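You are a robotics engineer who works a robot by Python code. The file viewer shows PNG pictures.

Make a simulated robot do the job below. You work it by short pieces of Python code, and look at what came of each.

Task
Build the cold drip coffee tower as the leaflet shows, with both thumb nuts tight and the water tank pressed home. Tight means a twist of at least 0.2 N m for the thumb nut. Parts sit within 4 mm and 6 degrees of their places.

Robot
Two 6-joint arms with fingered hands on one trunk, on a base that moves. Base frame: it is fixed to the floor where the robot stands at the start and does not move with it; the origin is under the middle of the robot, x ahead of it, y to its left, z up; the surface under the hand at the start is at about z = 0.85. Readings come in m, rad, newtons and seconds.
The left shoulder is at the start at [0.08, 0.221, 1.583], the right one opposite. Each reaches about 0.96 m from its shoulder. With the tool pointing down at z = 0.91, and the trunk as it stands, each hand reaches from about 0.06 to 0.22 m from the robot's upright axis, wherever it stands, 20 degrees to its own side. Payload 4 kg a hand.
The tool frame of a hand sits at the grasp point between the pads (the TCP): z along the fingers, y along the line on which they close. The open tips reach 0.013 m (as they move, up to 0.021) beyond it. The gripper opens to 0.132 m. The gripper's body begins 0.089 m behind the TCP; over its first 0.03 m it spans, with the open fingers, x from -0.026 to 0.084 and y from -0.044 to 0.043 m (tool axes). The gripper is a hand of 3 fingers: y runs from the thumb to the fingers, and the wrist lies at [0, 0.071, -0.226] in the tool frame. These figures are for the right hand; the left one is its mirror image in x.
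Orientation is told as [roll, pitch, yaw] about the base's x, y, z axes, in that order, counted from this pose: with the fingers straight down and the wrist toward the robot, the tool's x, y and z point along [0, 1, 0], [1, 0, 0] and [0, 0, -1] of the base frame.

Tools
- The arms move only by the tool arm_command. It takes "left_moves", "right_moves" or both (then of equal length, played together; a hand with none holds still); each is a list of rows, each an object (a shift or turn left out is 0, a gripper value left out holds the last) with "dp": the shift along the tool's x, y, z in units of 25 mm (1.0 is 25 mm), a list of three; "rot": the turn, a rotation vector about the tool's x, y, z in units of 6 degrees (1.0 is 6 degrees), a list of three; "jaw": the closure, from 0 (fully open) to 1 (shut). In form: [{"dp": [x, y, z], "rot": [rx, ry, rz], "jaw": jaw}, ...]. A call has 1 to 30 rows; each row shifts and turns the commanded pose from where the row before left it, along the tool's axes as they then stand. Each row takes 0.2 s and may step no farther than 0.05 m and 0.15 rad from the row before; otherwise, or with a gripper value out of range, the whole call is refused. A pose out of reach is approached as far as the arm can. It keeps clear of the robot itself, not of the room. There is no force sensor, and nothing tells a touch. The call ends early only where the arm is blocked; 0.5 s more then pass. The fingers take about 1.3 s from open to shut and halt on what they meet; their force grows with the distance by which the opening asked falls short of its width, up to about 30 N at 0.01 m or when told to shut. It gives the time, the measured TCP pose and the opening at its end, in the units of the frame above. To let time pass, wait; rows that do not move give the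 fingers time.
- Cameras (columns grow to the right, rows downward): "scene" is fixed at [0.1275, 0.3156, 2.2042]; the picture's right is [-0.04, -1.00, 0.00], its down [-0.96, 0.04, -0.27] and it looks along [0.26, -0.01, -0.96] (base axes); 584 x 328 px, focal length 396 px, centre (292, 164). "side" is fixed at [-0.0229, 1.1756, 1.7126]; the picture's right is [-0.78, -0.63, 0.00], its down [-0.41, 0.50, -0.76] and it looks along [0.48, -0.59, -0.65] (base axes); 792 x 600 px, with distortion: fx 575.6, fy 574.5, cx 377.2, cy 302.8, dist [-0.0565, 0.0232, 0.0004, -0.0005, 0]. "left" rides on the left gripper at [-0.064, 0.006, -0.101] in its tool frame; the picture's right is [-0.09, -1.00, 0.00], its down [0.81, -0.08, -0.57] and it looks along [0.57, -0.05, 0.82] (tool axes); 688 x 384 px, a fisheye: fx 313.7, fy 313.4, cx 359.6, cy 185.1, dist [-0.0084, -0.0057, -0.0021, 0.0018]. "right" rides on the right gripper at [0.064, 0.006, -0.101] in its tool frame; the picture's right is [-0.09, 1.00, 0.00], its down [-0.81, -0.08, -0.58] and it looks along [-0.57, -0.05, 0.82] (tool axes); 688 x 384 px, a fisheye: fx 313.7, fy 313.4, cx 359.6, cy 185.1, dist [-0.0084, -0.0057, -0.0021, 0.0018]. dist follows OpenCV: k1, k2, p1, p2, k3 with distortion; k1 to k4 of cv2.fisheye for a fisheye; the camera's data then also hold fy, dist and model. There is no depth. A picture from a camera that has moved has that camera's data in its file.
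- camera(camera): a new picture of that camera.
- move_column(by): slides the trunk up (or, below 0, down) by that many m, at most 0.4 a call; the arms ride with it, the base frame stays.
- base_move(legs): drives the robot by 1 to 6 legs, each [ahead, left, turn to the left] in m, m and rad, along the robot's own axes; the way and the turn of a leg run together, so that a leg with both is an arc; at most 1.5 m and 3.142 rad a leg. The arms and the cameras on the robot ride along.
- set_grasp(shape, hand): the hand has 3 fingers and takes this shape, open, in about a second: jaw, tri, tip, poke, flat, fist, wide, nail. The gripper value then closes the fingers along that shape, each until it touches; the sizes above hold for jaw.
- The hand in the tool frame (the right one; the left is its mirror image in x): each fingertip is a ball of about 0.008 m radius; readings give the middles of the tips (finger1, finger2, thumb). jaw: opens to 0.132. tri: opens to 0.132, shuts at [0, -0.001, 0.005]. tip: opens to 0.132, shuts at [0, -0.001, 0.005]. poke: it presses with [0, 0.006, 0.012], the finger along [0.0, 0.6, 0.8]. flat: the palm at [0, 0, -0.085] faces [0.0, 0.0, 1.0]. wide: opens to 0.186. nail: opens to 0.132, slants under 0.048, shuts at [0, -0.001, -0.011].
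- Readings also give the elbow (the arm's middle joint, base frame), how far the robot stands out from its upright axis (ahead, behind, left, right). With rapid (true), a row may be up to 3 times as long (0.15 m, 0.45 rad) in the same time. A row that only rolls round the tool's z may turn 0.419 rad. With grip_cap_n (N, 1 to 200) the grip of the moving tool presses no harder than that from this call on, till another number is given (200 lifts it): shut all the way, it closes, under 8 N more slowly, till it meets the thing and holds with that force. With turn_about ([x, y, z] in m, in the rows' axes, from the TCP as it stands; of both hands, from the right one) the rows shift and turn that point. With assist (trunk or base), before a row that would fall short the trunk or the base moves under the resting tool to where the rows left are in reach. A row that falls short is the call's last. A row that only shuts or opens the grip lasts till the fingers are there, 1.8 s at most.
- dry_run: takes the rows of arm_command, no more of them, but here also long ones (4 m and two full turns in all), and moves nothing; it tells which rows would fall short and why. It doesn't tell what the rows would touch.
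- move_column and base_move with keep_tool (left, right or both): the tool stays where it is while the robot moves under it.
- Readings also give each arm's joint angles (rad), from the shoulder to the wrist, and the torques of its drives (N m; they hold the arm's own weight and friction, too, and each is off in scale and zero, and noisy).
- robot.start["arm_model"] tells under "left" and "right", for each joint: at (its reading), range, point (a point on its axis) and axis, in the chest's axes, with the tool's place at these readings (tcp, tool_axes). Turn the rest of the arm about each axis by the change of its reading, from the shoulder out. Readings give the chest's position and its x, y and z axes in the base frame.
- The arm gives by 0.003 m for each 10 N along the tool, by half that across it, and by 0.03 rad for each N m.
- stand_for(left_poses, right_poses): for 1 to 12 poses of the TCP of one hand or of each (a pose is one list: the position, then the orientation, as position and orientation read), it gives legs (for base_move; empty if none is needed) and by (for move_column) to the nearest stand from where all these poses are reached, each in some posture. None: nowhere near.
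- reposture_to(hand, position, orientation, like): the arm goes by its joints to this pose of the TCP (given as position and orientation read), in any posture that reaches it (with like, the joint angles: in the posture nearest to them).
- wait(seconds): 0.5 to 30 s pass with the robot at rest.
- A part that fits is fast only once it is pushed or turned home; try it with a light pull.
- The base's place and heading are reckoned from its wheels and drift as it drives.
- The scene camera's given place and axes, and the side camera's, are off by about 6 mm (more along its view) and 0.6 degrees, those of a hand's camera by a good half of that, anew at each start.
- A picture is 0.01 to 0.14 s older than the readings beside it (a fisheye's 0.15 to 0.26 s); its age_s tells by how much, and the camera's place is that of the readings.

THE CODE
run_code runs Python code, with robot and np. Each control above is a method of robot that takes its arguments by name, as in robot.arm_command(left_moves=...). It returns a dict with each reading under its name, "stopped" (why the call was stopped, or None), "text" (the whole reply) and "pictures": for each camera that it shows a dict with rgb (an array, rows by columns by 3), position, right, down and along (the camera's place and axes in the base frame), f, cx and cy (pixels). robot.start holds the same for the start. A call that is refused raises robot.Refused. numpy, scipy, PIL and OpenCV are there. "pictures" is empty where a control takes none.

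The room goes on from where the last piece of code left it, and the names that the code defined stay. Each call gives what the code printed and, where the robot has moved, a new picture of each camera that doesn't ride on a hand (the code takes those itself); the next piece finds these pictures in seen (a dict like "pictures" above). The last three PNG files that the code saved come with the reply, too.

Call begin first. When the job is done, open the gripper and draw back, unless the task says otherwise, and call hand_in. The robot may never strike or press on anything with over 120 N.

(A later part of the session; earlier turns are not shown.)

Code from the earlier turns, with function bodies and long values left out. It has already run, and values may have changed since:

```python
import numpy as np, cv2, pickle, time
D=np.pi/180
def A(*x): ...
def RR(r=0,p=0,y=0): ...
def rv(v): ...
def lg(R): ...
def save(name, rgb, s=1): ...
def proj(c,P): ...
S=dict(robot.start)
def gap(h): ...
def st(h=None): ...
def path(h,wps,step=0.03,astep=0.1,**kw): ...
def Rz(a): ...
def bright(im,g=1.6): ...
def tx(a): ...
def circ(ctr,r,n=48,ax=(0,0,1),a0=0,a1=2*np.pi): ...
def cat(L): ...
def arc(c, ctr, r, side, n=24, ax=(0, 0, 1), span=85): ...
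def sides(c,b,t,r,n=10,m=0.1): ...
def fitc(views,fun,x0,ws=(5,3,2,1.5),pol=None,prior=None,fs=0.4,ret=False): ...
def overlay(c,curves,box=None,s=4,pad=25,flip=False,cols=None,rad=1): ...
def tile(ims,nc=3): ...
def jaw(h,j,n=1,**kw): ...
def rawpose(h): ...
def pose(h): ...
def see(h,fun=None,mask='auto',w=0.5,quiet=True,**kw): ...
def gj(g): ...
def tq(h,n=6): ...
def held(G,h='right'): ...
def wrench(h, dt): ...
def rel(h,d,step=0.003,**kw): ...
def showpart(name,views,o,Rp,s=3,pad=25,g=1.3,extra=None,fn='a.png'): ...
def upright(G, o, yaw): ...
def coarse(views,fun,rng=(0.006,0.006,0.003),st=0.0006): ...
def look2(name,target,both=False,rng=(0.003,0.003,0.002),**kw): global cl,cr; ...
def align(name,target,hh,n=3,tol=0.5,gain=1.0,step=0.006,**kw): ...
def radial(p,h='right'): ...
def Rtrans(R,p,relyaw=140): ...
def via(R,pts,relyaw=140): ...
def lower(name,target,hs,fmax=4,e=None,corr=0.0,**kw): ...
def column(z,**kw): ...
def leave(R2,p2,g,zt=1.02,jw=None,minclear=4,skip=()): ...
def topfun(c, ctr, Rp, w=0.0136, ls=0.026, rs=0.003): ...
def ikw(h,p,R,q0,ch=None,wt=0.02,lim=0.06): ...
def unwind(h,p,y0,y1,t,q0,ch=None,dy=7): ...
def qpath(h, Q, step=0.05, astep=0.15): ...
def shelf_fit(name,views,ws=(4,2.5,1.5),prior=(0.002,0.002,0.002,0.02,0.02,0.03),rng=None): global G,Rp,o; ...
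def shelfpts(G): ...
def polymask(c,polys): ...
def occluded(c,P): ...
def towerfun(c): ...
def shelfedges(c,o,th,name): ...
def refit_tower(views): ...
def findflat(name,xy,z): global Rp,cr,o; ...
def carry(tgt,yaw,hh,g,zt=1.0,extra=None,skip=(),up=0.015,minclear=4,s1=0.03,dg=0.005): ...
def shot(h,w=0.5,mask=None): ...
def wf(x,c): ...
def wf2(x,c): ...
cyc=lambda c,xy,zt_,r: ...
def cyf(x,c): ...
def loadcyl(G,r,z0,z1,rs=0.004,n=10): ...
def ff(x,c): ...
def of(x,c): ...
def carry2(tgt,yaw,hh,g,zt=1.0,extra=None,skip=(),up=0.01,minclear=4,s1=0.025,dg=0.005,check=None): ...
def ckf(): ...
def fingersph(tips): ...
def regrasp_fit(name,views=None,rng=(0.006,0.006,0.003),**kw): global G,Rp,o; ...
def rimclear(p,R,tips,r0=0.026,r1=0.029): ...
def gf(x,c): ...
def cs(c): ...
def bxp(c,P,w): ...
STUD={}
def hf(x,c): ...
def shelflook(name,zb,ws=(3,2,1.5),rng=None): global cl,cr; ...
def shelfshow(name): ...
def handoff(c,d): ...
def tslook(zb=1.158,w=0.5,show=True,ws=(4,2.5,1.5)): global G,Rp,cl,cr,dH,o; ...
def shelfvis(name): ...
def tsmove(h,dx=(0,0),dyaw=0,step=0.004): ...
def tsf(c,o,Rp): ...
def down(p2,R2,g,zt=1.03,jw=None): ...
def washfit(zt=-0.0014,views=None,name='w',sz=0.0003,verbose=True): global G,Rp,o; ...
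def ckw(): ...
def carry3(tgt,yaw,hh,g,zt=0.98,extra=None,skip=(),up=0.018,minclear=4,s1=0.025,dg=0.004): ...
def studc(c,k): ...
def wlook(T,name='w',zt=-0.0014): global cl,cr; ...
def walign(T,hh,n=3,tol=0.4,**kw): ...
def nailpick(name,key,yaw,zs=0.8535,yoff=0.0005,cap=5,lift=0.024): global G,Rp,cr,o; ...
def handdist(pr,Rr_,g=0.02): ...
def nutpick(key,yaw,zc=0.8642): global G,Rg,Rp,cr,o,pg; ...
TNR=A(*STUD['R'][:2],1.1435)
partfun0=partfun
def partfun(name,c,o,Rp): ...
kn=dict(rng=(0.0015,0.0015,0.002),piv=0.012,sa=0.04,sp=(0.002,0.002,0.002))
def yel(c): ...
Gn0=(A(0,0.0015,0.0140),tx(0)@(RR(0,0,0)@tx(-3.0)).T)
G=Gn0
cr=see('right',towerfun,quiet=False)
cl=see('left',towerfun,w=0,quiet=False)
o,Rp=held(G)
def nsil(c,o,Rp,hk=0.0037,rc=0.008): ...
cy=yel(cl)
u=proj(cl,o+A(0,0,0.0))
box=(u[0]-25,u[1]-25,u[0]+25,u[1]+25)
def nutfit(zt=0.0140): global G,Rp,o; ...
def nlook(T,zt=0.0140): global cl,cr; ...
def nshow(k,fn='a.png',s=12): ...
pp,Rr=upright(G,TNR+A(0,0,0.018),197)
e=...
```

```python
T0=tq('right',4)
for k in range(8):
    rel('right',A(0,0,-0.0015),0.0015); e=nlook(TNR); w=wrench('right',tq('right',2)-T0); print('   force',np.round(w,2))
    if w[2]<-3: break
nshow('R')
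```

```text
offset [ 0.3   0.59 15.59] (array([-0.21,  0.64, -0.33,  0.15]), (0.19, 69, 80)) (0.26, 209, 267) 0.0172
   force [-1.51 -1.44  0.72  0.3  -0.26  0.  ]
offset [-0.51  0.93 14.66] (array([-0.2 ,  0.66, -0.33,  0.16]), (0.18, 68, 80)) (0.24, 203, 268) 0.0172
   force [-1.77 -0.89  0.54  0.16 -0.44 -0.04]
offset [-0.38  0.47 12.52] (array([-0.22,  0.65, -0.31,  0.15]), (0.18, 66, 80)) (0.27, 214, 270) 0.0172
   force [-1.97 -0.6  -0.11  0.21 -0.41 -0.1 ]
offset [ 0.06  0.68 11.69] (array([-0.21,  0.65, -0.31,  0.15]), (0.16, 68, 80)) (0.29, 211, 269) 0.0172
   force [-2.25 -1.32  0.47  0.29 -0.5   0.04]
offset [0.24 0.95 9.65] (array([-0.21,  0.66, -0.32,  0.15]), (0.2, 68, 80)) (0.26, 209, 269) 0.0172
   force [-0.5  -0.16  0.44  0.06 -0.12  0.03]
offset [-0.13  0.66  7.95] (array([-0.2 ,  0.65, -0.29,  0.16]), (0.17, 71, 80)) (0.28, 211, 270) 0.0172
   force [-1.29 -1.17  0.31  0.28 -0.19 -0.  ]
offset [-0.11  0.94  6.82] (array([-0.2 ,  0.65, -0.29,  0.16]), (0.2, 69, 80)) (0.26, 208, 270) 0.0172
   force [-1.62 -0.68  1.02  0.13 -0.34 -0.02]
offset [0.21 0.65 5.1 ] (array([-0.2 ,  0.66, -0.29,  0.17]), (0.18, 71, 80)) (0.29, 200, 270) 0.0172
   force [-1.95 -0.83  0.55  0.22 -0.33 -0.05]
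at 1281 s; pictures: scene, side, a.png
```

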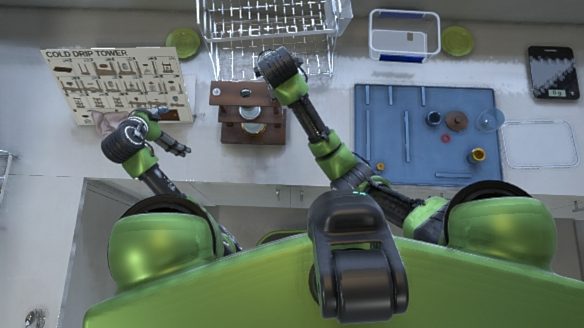

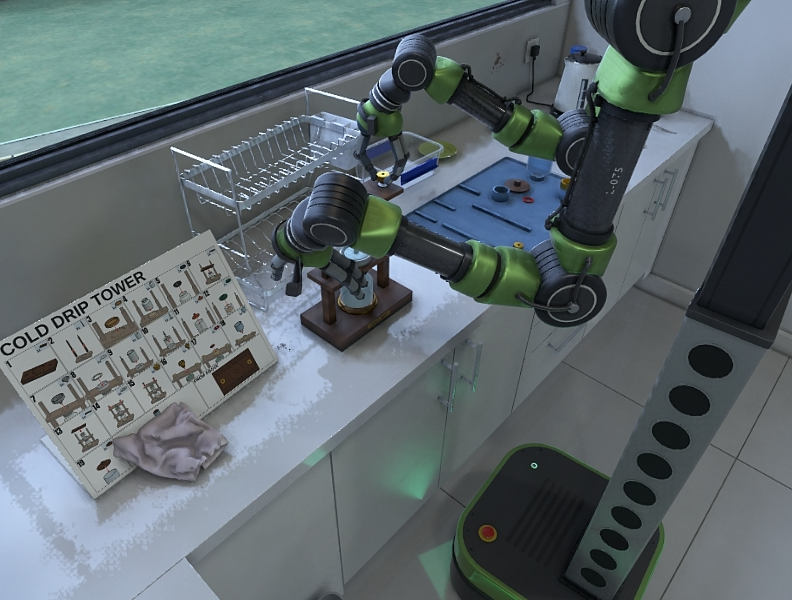

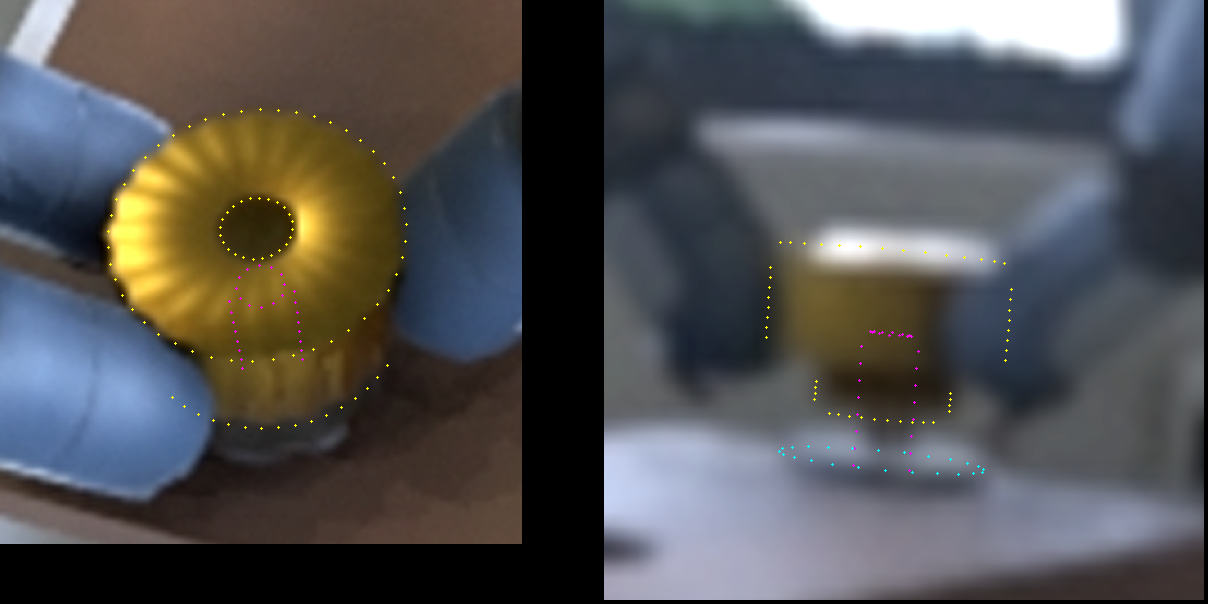

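```python
for k in range(6):
    rel('right',A(0,-0.0003 if k==0 else 0,-0.001),0.0015); e=nlook(TNR); w=wrench('right',tq('right',2)-T0); print('   force',np.round(w,2))
    if w[2]<-3: break
nshow('R')
```

```text
offset [-0.33  0.29  4.26] (array([-0.06,  1.07, -0.2 ,  0.15]), (0.18, 73, 80)) (0.28, 206, 270) 0.0172
   force [-1.26 -1.24  0.03  0.31 -0.16  0.06]
offset [-0.34  0.53  3.96] (array([-0.22,  1.1 , -0.17,  0.17]), (0.16, 75, 80)) (0.27, 207, 270) 0.0173
   force [-2.89 -1.69 -2.07  0.43 -0.58  0.06]
offset [-0.24  0.53  3.91] (array([-0.35,  1.14, -0.13,  0.21]), (0.14, 74, 80)) (0.25, 193, 270) 0.0174
   force [-3.15 -3.01 -3.9   0.64 -0.7   0.08]
at 1287 s; pictures: scene, side, a.png
```

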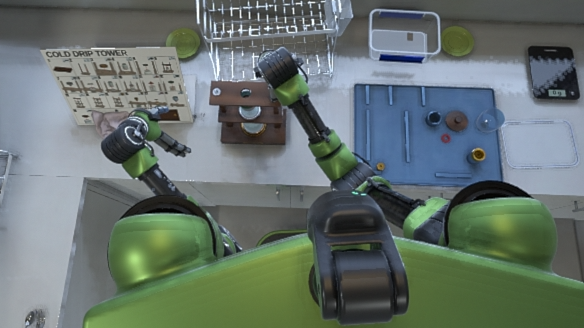

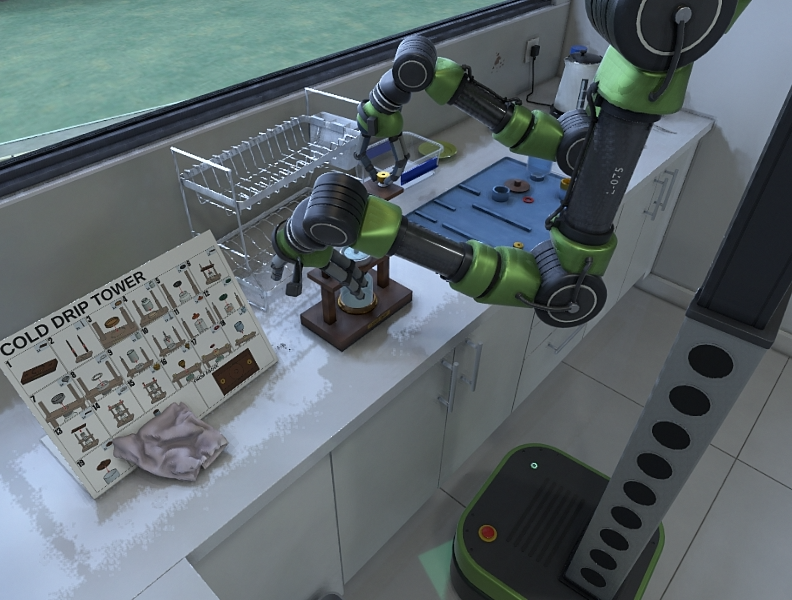

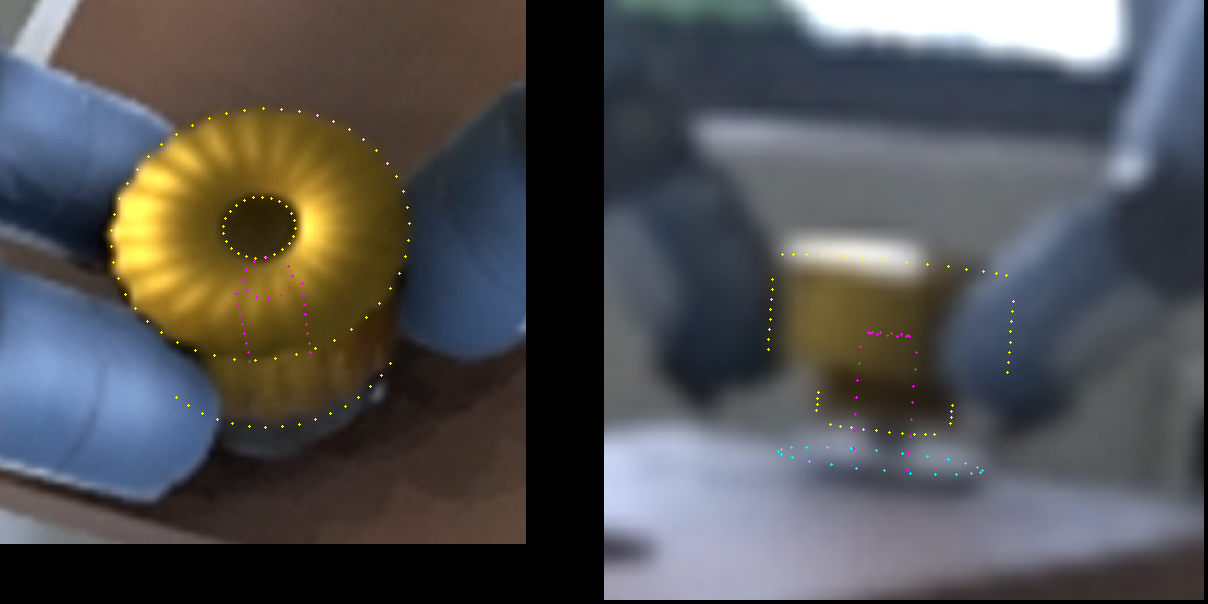

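```python
def turn(k,ang,dz=0.0,astep=0.09):
    p,R=pose('right'); ax=A(*STUD[k][:2],0)
    ax=held(G)[0]*A(1,1,0)
    n=max(1,int(abs(ang)/25)+1)
    wps=[(ax+Rz(ang*s)@(p-ax)+A(0,0,dz*s),Rz(ang*s)@R) for s in np.arange(1,n+1)/n]
    r=path('right',wps,0.01,astep)
    if r['stopped'] or 'out of reach' in r['text']: print(r['text'][:400]); raise Exception('turn')
def nutz(k,z0):
    # nut on its stud: height from the right picture, axis fixed up to a small prior
    m=cr['mask'].astype(np.uint8); cv2.fillConvexPoly(m,np.round(proj(cr,circ(A(*STUD[k][:2],z0+0.0167),0.0145,24)[0])).astype(np.int32),0); cr['mask']=m>0
    def f(x,c):
        oo=A(STUD[k][0]+x[0],STUD[k][1]+x[1],x[2]+0.0167); return cat([circ(oo,0.0126,48),circ(oo,0.0033,32)])
    x,info=fitc([cr],f,[0,0,z0],ws=(4,2.5,1.5),prior=[0.0001,0.0001,0.01]); return x,info
def yawof(R): return (np.arctan2(R[1,1],R[0,1])/D)%360
turn('R',-70,dz=-0.0002); e=nlook(TNR); w=wrench('right',tq('right',2)-T0); print(yawof(pose('right')[1]),np.round(w,2),S['right_joint angles'])
nshow('R','b.png')
jaw('right',gj(0.030)); cr=see('right',towerfun); cl=see('left',towerfun,w=0); x,info=nutz('R',1.1475); print(np.round((x-A(0,0,1.1435))*1000,2),info,(held(G)[0]-TNR)*1000)
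o=A(*STUD['R'][:2],0)+x; Rp=np.eye(3); nshow('R')
```

```text
offset [0.86 0.42 3.39] (array([-0.46,  1.13,  0.03,  0.11]), (0.18, 73, 80)) (0.23, 118, 253) 0.0174
126.56462957761521 [ 1.32  2.15 -1.71 -0.84  0.32 -0.35] [-0.679, 0.553, 0.0, 1.456, -0.7, -1.941, -1.812]
[0.45 1.88 4.74] (0.3, 67, 80) [1.2242 2.2554 2.5852]
at 1294 s; pictures: scene, side, b.png, a.png
```

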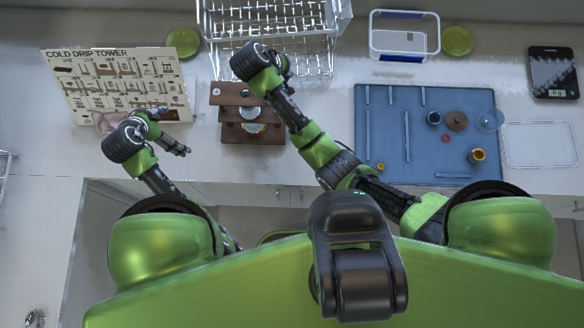

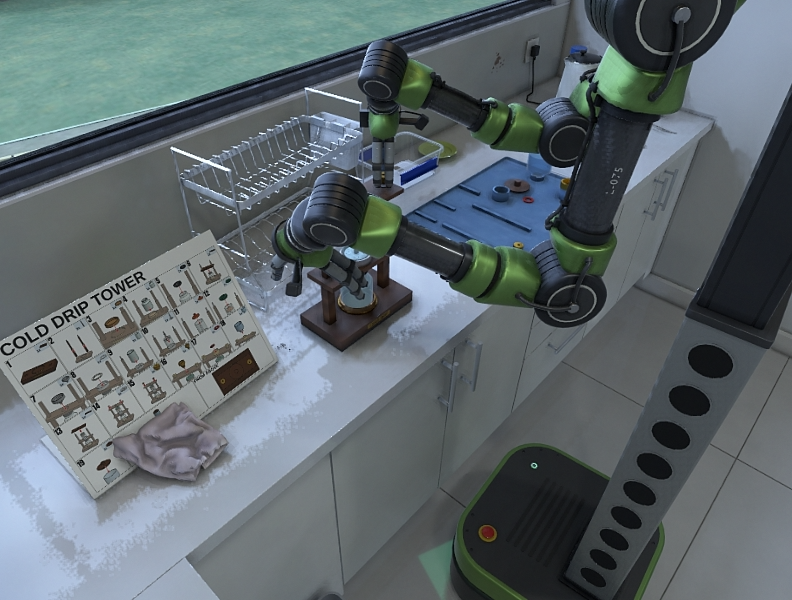

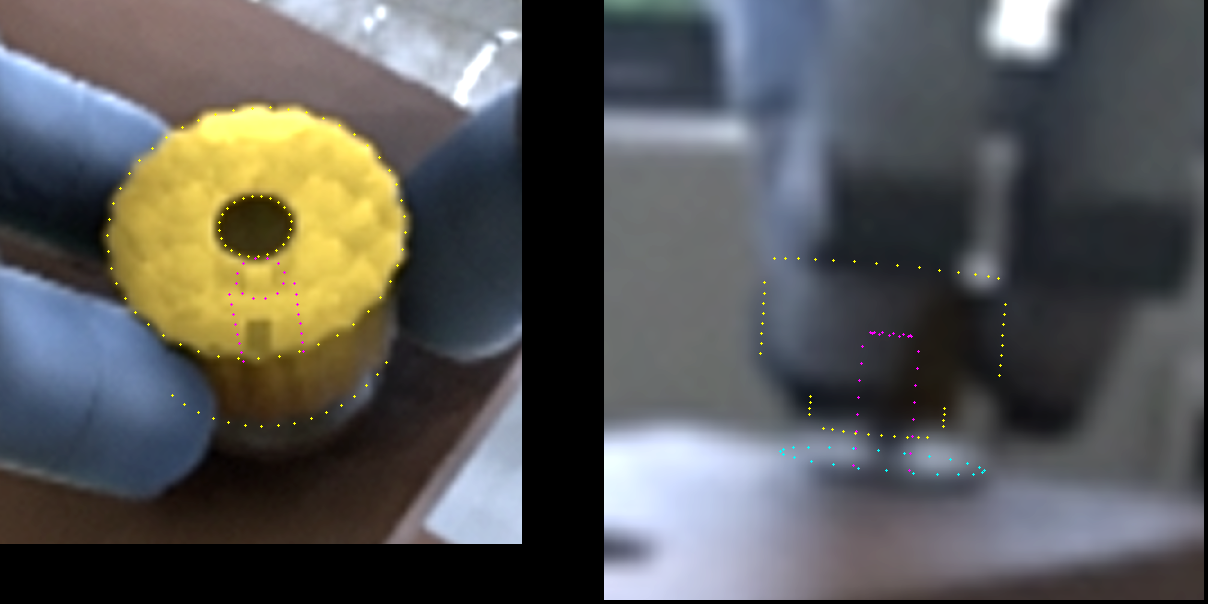

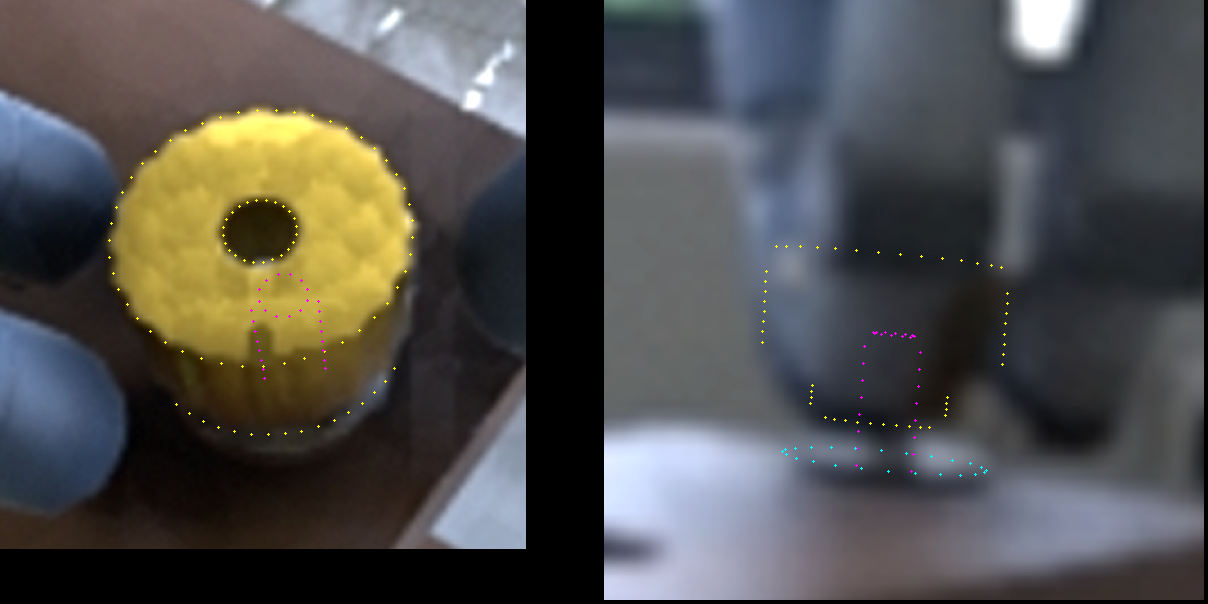

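```python
print(cr['d']*1000,cr['info'],cl['d']*1000,cl['info'])
ZN=1.1470
pp,Rr=upright(G,A(*STUD['R'][:2],ZN),197)
p,R=pose('right'); ax=A(*STUD['R'][:2],0)
path('right',[(p+A(0,0,0.002),R),(0.5*(p+pp)+A(0,0,0.002),Rz(35)@R),(pp+A(0,0,0.001),Rr)],0.01,0.14)
cr=see('right',towerfun,quiet=False); cl=see('left',towerfun,w=0,quiet=False); x,info=nutz('R',1.1475); print(np.round((x-A(0,0,1.1435))*1000,2),info,(held(G)[0]-TNR)*1000)
o=A(*STUD['R'][:2],0)+x; Rp=np.eye(3); nshow('R')
save('b.png',tile([bright(overlay(c,[towerfun(c)],box=b,s=s,flip=True),1.2) for c,b,s in ((cr,(150,0,560,384),2.2),(cl,(230,40,470,384),2.5))],2))
```

```text
[ 0.8693  0.6816  0.9465 -1.4082  2.9502 -0.2874] (0.19, 114, 254) [ 0.4653 -0.36   -0.3992  1.6813 -0.3357  0.7714] (0.36, 459, 661)
loc right [ 0.4  0.2  1.6 -1.2  0.4  0.9] (0.26, 204, 271)
loc left [ 0.3 -0.1 -0.5  1.  -0.1  0.9] (0.34, 463, 661)
[-0.35  0.04  4.41] (0.22, 73, 80) [-0.1843 -0.5755  4.3317]
at 1297 s; pictures: scene, side, a.png, b.png
```

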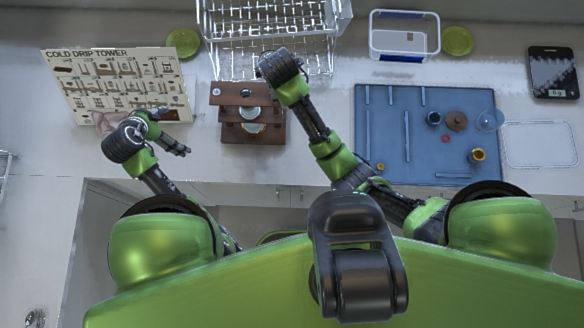

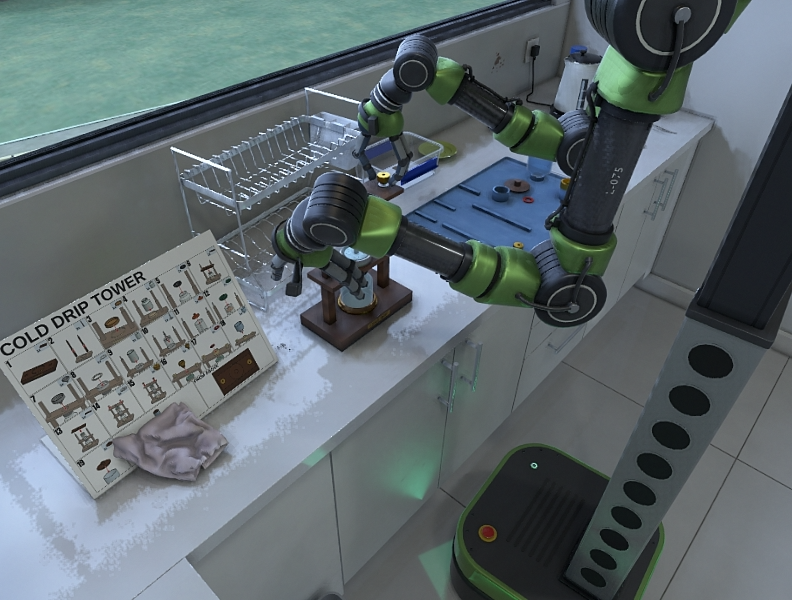

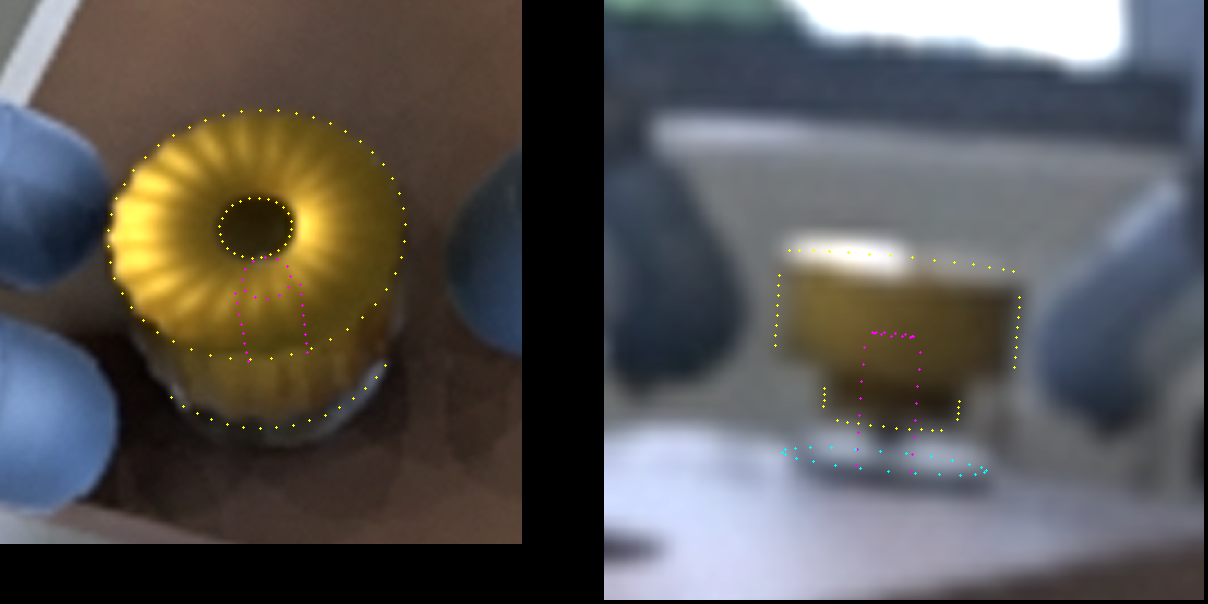

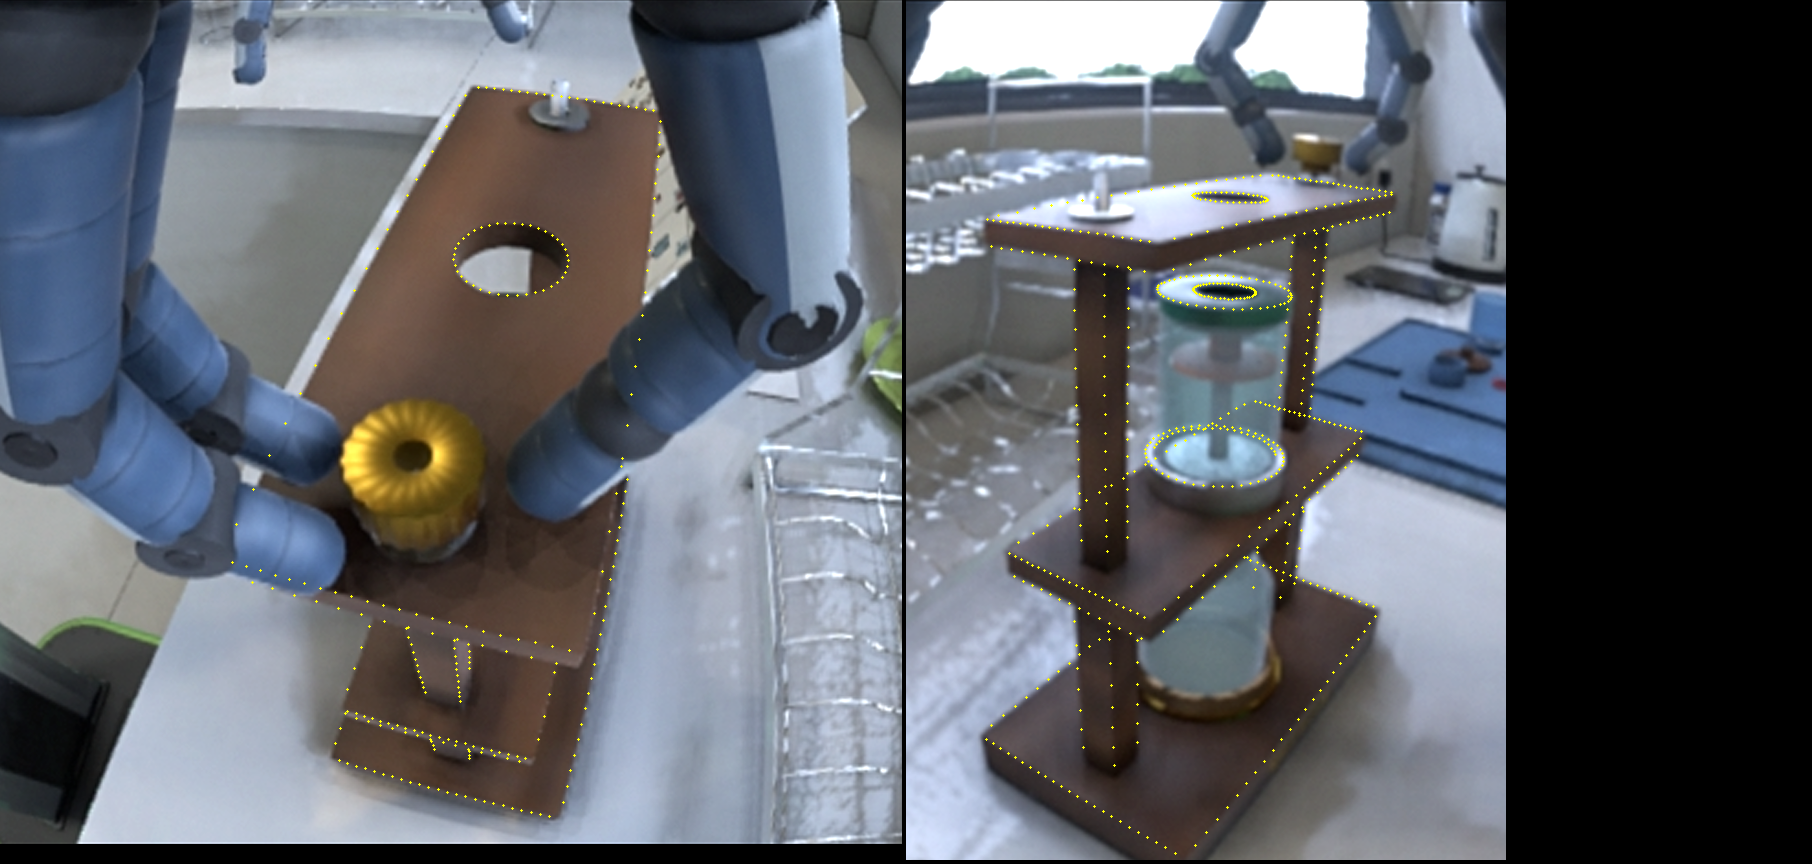

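```python
G=(A(-0.0002,0.0012,0.0137),Gn0[1]); GN=G
YR={'R':(197,127),'L':(208,128)}
def nutstate(k,z0):
    global cr,cl,o,Rp
    cr=see('right',towerfun,w=0.5); x,info=nutz(k,z0); o=A(*STUD[k][:2],0)+x; Rp=np.eye(3); return x,info
def stroke(k,zn,cap=15,press=0.001,ang=None,meas=False):
    global cr,G
    G=GN; y1,y2=YR[k]; ang=ang or (y2-y1)
    # centre the open hand on the nut as just seen
    e=held(G)[0]-o
    if np.linalg.norm(e)>0.0006: rel('right',-e*A(0.9,0.9,1),0.003)
    jaw('right',1.0,grip_cap_n=cap); g=gap('right')
    p,R=pose('right'); ax=held(G)[0]*A(1,1,0); n=3
    wps=[(p+A(0,0,-press),R)]+[(ax+Rz(ang*s)@(p-ax)+A(0,0,-press-0.0002*s),Rz(ang*s)@R) for s in np.arange(1,n+1)/n]
    r=path('right',wps,0.01,0.105)
    if r['stopped'] or 'out of reach' in r['text']: print(r['text'][:400]); raise Exception('turn')
    ye=yawof(rawpose('right')[1]); t1=np.array(S['right_joint torques'])
    if meas: t1=tq('right',3)
    jaw('right',gj(0.030)); t2=np.array(S['right_joint torques'])
    if meas: t2=tq('right',3)
    w=wrench('right',t1-t2); yo=yawof(rawpose('right')[1])
    pp,Rr=upright(G,A(*STUD[k][:2],zn-0.0002),y1); p,R=pose('right')
    path('right',[(0.5*(p+pp)+A(0,0,0.0005),rv(0.5*lg(Rr@R.T))@R),(pp,Rr)],0.01,0.145)
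    x,info=nutstate(k,zn)
    print('gap %.4f yaw end %.1f open %.1f'%(g,ye,yo),'w',np.round(w,2),'nut',np.round((x-A(0,0,1.1435))*1000,2),info,'t',S['time_s'])
    return x[2]
zn=x[2]
for i in range(5): zn=stroke('R',zn)
cl=see('left',towerfun,w=0); nshow('R')
```

```text
gap 0.0184 yaw end 127.1 open 127.1 w [ 0.21  2.7  -2.07 -0.64 -0.14 -0.29] nut [-0.19 -0.    4.51] (0.26, 75, 80) t 1306.0
gap 0.0175 yaw end 127.0 open 127.0 w [ 3.16  2.2   0.07 -0.59  0.52 -0.21] nut [-0.09 -0.05  4.39] (0.25, 72, 80) t 1315.2
gap 0.0193 yaw end 127.1 open 127.1 w [ 0.1  -2.35  3.51  0.34  0.16  0.14] nut [-0.03 -0.    4.06] (0.23, 75, 80) t 1325.6
gap 0.0158 yaw end 126.7 open 126.7 w [ 3.39  4.94  0.67 -1.04  0.88 -0.42] nut [-0.14  0.02  3.97] (0.26, 73, 80) t 1334.5
gap 0.0190 yaw end 127.1 open 127.1 w [ 3.47  0.92  0.95 -0.23  0.69 -0.34] nut [-0.11  0.01  3.76] (0.25, 72, 80) t 1344.5
at 1345 s; pictures: scene, side, a.png
```

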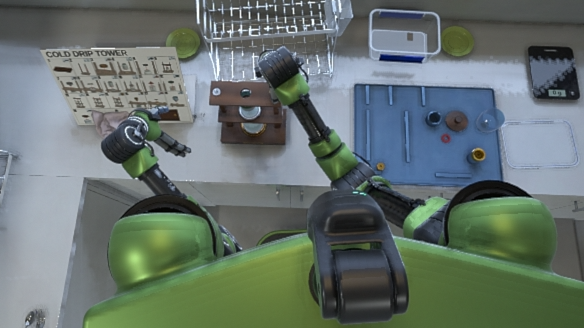

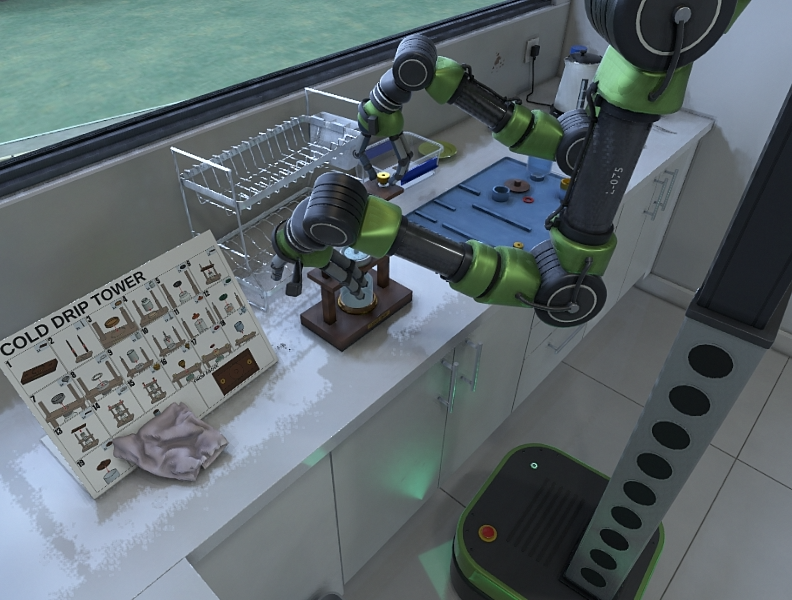

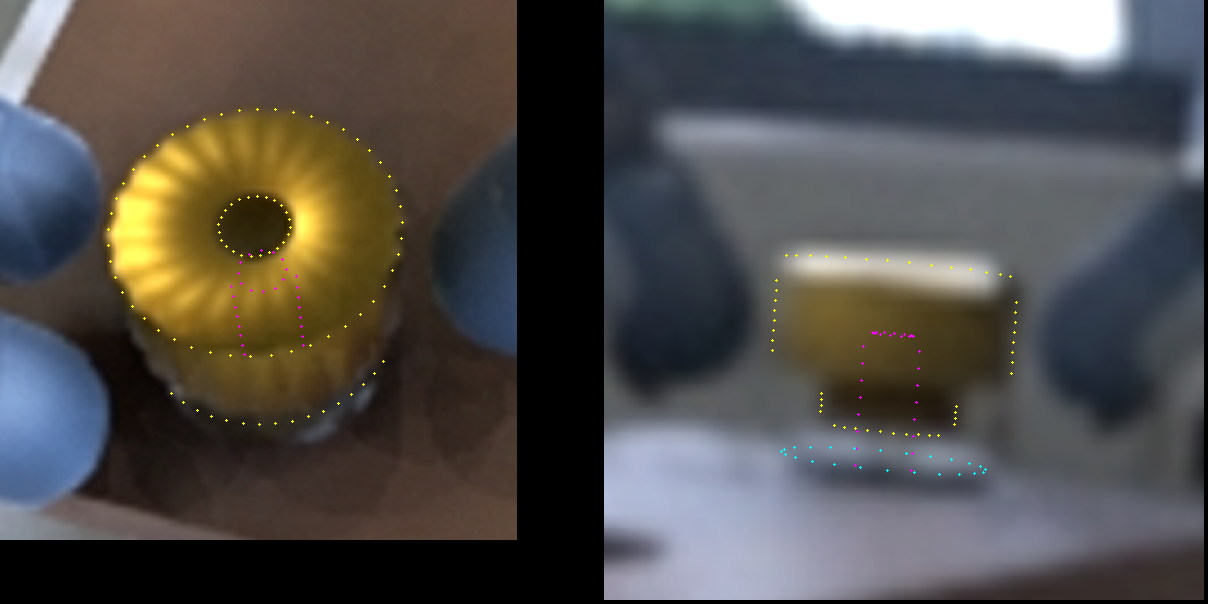

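```python
for i in range(8):
    zn=stroke('R',zn,press=0.0006)
    if np.linalg.norm(cr['d'][:3])>0.0028 or cr['info'][1]<150: print('check',cr['d'],cr['info']); break
cl=see('left',towerfun,w=0,quiet=False); nshow('R')
```

```text
gap 0.0198 yaw end 127.2 open 127.0 w [-1.22  0.71  0.93 -0.18 -0.55  0.01] nut [-0.04  0.02  3.56] (0.22, 67, 80) t 1353.9
gap 0.0187 yaw end 127.0 open 127.0 w [ 1.12 -2.95  1.98  0.44  0.45 -0.1 ] nut [-0.13 -0.01  3.37] (0.22, 75, 80) t 1363.9
gap 0.0194 yaw end 127.1 open 127.1 w [-0.78 -0.33  1.05  0.14 -0.16 -0.02] nut [-0.14 -0.01  3.12] (0.22, 75, 80) t 1373.4
gap 0.0193 yaw end 127.1 open 127.1 w [ 1.36  0.33  0.41 -0.3   0.32 -0.06] nut [-0.12 -0.09  3.02] (0.23, 72, 80) t 1382.7
gap 0.0178 yaw end 126.9 open 126.9 w [ 2.08  1.41 -1.03 -0.38  0.39 -0.23] nut [-0.05 -0.    2.91] (0.21, 74, 80) t 1391.9
gap 0.0168 yaw end 127.0 open 127.0 w [-1.03 -0.19  3.84 -0.04 -0.24 -0.05] nut [0.06 0.09 2.43] (0.16, 75, 80) t 1401.9
gap 0.0164 yaw end 127.1 open 127.1 w [ 1.53  0.95  1.84 -0.19  0.29 -0.19] nut [-0.02  0.1   2.47] (0.2, 75, 80) t 1411.1
gap 0.0165 yaw end 126.9 open 127.0 w [ 3.76  1.76  1.52 -0.3   0.74 -0.35] nut [0.18 0.03 2.31] (0.18, 71, 80) t 1420.6
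loc left [ 0.2 -0.2 -1.1  1.1  0.5  0.3] (0.34, 451, 659)
at 1421 s; pictures: scene, side, a.png
```

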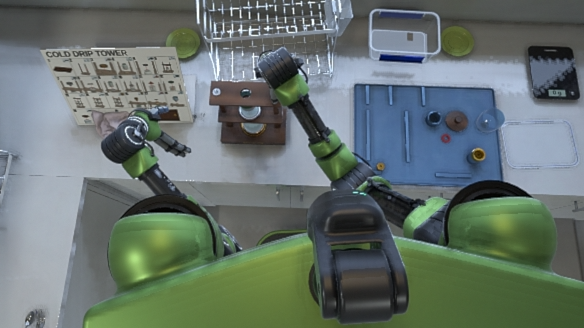

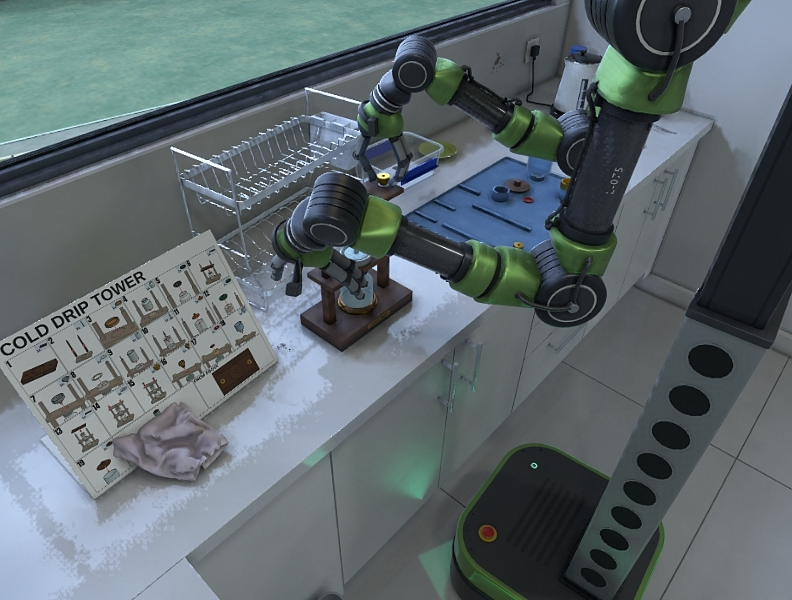

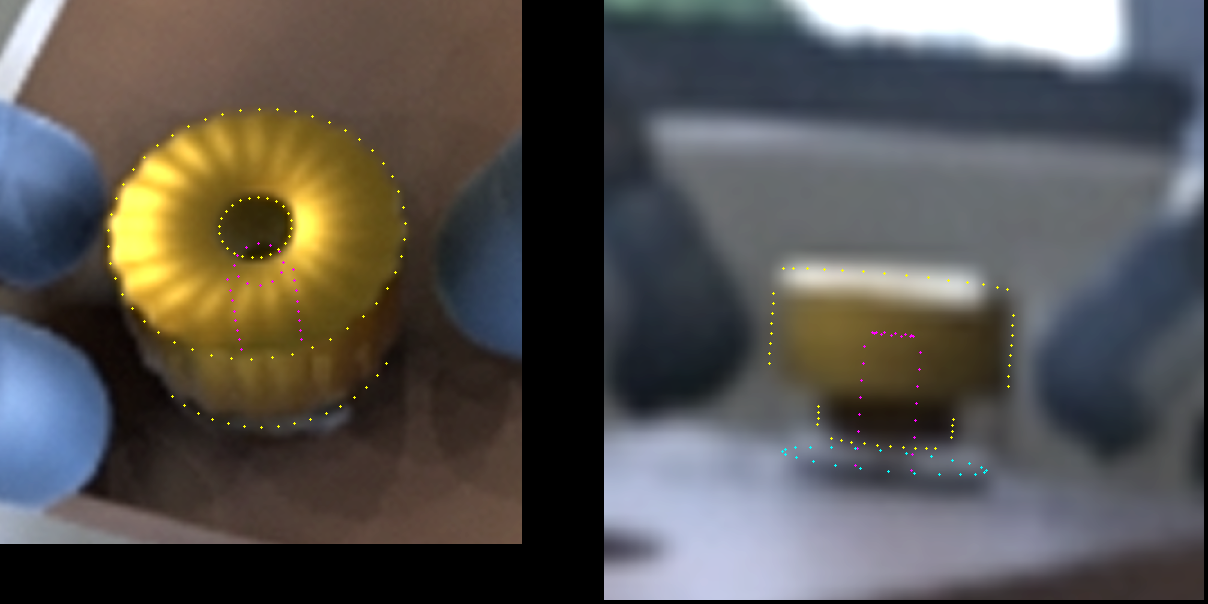

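```python
st('right')
x,info=nutstate('R',zn); zn=x[2]; print(np.round((x-A(0,0,1.1435))*1000,2),info)
for i in range(6):
    zn=stroke('R',zn,press=0.0005,meas=True)
    if np.linalg.norm(cr['d'][:3])>0.0028 or cr['info'][1]<150: print('check',cr['d'],cr['info']); break
cl=see('left',towerfun,w=0,quiet=False); nshow('R')
```

```text
right p [0.6248 0.3546 1.1598] rpy [  -0.    -3.2 -163. ] gap 0.0285 q [-0.606, 0.414, 0.0, 1.682, -0.187, -1.477, -2.868] t 1420.6 stopped None
[0.01 0.04 2.37] (0.17, 72, 80)
gap 0.0164 yaw end 127.1 open 127.1 w [ 0.16 -0.21  0.54 -0.08  0.01 -0.05] nut [0.05 0.1  2.06] (0.19, 73, 80) t 1432.8
gap 0.0179 yaw end 127.3 open 127.3 w [ 0.14  0.19  1.54 -0.04  0.09 -0.04] nut [0.02 0.03 2.11] (0.18, 76, 80) t 1445.0
gap 0.0173 yaw end 126.9 open 126.8 w [ 1.36  1.26  0.13 -0.3   0.19 -0.03] nut [0.12 0.08 1.8 ] (0.18, 74, 80) t 1457.2
gap 0.0145 yaw end 127.0 open 127.0 w [-0.05  1.05  1.27 -0.26 -0.04 -0.08] nut [ 0.13 -0.    1.69] (0.25, 73, 80) t 1469.1
gap 0.0170 yaw end 127.1 open 127.0 w [ 2.34  1.26 -0.18 -0.27  0.41 -0.09] nut [-0.06  0.06  1.58] (0.17, 73, 80) t 1481.2
gap 0.0176 yaw end 127.1 open 126.9 w [ 0.29  0.46  1.41  0.07  0.   -0.04] nut [-0.29  0.17  1.27] (0.2, 72, 80) t 1493.5
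loc left [ 0.1 -0.5 -1.   1.4  0.3  1.6] (0.33, 454, 659)
at 1494 s; pictures: scene, side, a.png
```

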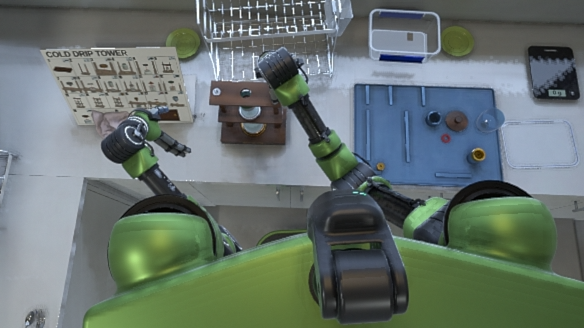

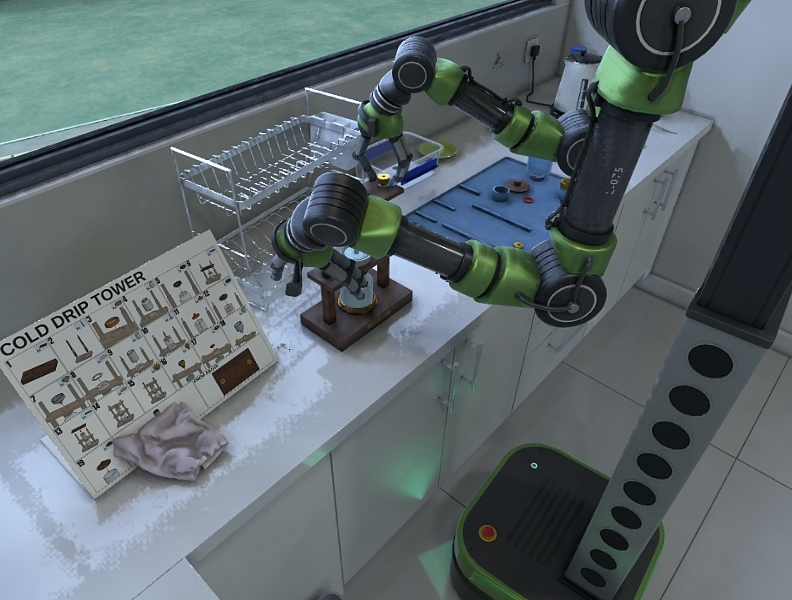

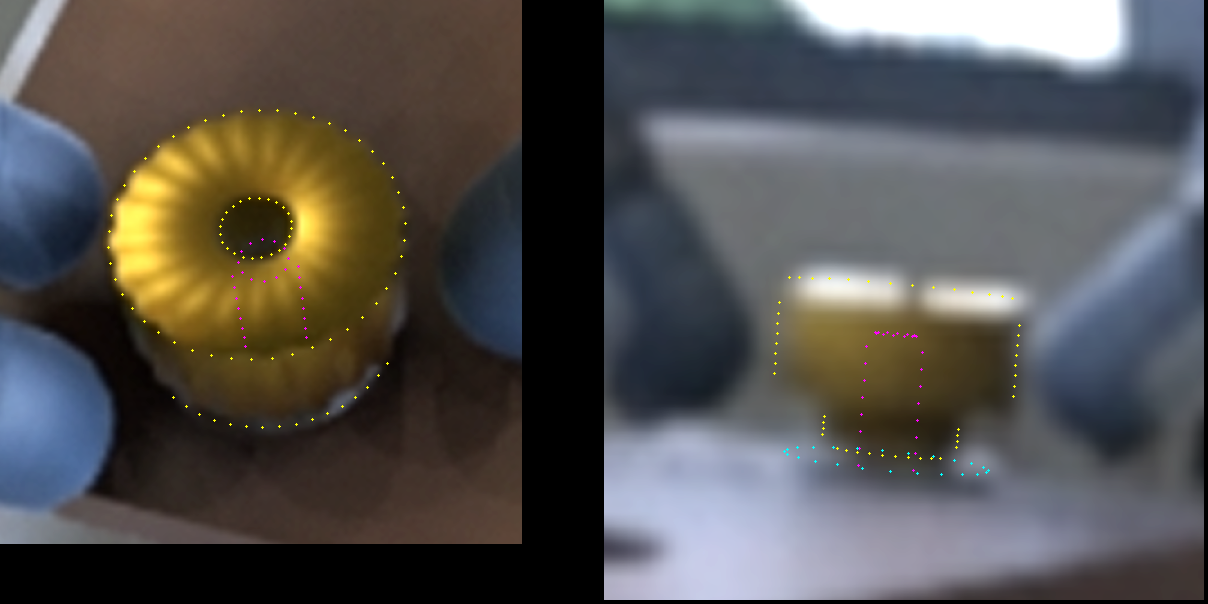

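```python
def stroke(k,zn,cap=15,press=0.001,ang=None,meas=False,nm=3):
    global cr,G,LASTW
    G=GN; y1,y2=YR[k]; ang=ang or (y2-y1)
    e=held(G)[0]-o
    if np.linalg.norm(e)>0.0006: rel('right',-e*A(0.9,0.9,1),0.003)
    jaw('right',1.0,grip_cap_n=cap); g=gap('right')
    p,R=pose('right'); ax=held(G)[0]*A(1,1,0); n=3
    wps=[(p+A(0,0,-press),R)]+[(ax+Rz(ang*s)@(p-ax)+A(0,0,-press-0.0002*s),Rz(ang*s)@R) for s in np.arange(1,n+1)/n]
    r=path('right',wps,0.01,0.105)
    if r['stopped'] or 'out of reach' in r['text']: print(r['text'][:400]); raise Exception('turn')
    ye=yawof(rawpose('right')[1]); t1=np.array(S['right_joint torques'])
    if meas: t1=tq('right',nm)
    jaw('right',gj(0.030)); t2=np.array(S['right_joint torques'])
    if meas: t2=tq('right',nm)
    w=wrench('right',t1-t2); LASTW=w; yo=yawof(rawpose('right')[1])
    pp,Rr=upright(G,A(*STUD[k][:2],zn-0.0002),y1); p,R=pose('right')
    path('right',[(0.5*(p+pp)+A(0,0,0.0005),rv(0.5*lg(Rr@R.T))@R),(pp,Rr)],0.01,0.145)
    x,info=nutstate(k,zn)
    print('gap %.4f yaw end %.1f open %.1f'%(g,ye,yo),'w',np.round(w,2),'dq',np.round((t1-t2)[4:],2),'nut',np.round((x-A(0,0,1.1435))*1000,2),info,'t',S['time_s'])
    return x[2]
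for i in range(8):
    zn=stroke('R',zn,press=0.0005,meas=True)
    if np.linalg.norm(cr['d'][:3])>0.0028 or cr['info'][1]<150: print('check',cr['d'],cr['info']); break
    if LASTW[5]<-0.18: break
cl=see('left',towerfun,w=0,quiet=False); nshow('R')
```

```text
gap 0.0203 yaw end 127.2 open 127.0 w [-0.02  1.96  1.9  -0.04 -0.01 -0.2 ] dq [0.13 0.07 0.26] nut [0.03 0.01 1.38] (0.3, 71, 80) t 1505.8
loc left [ 0.5 -0.3 -1.1  1.4 -0.4 -0.2] (0.34, 464, 659)
at 1506 s; pictures: scene, side, a.png
```

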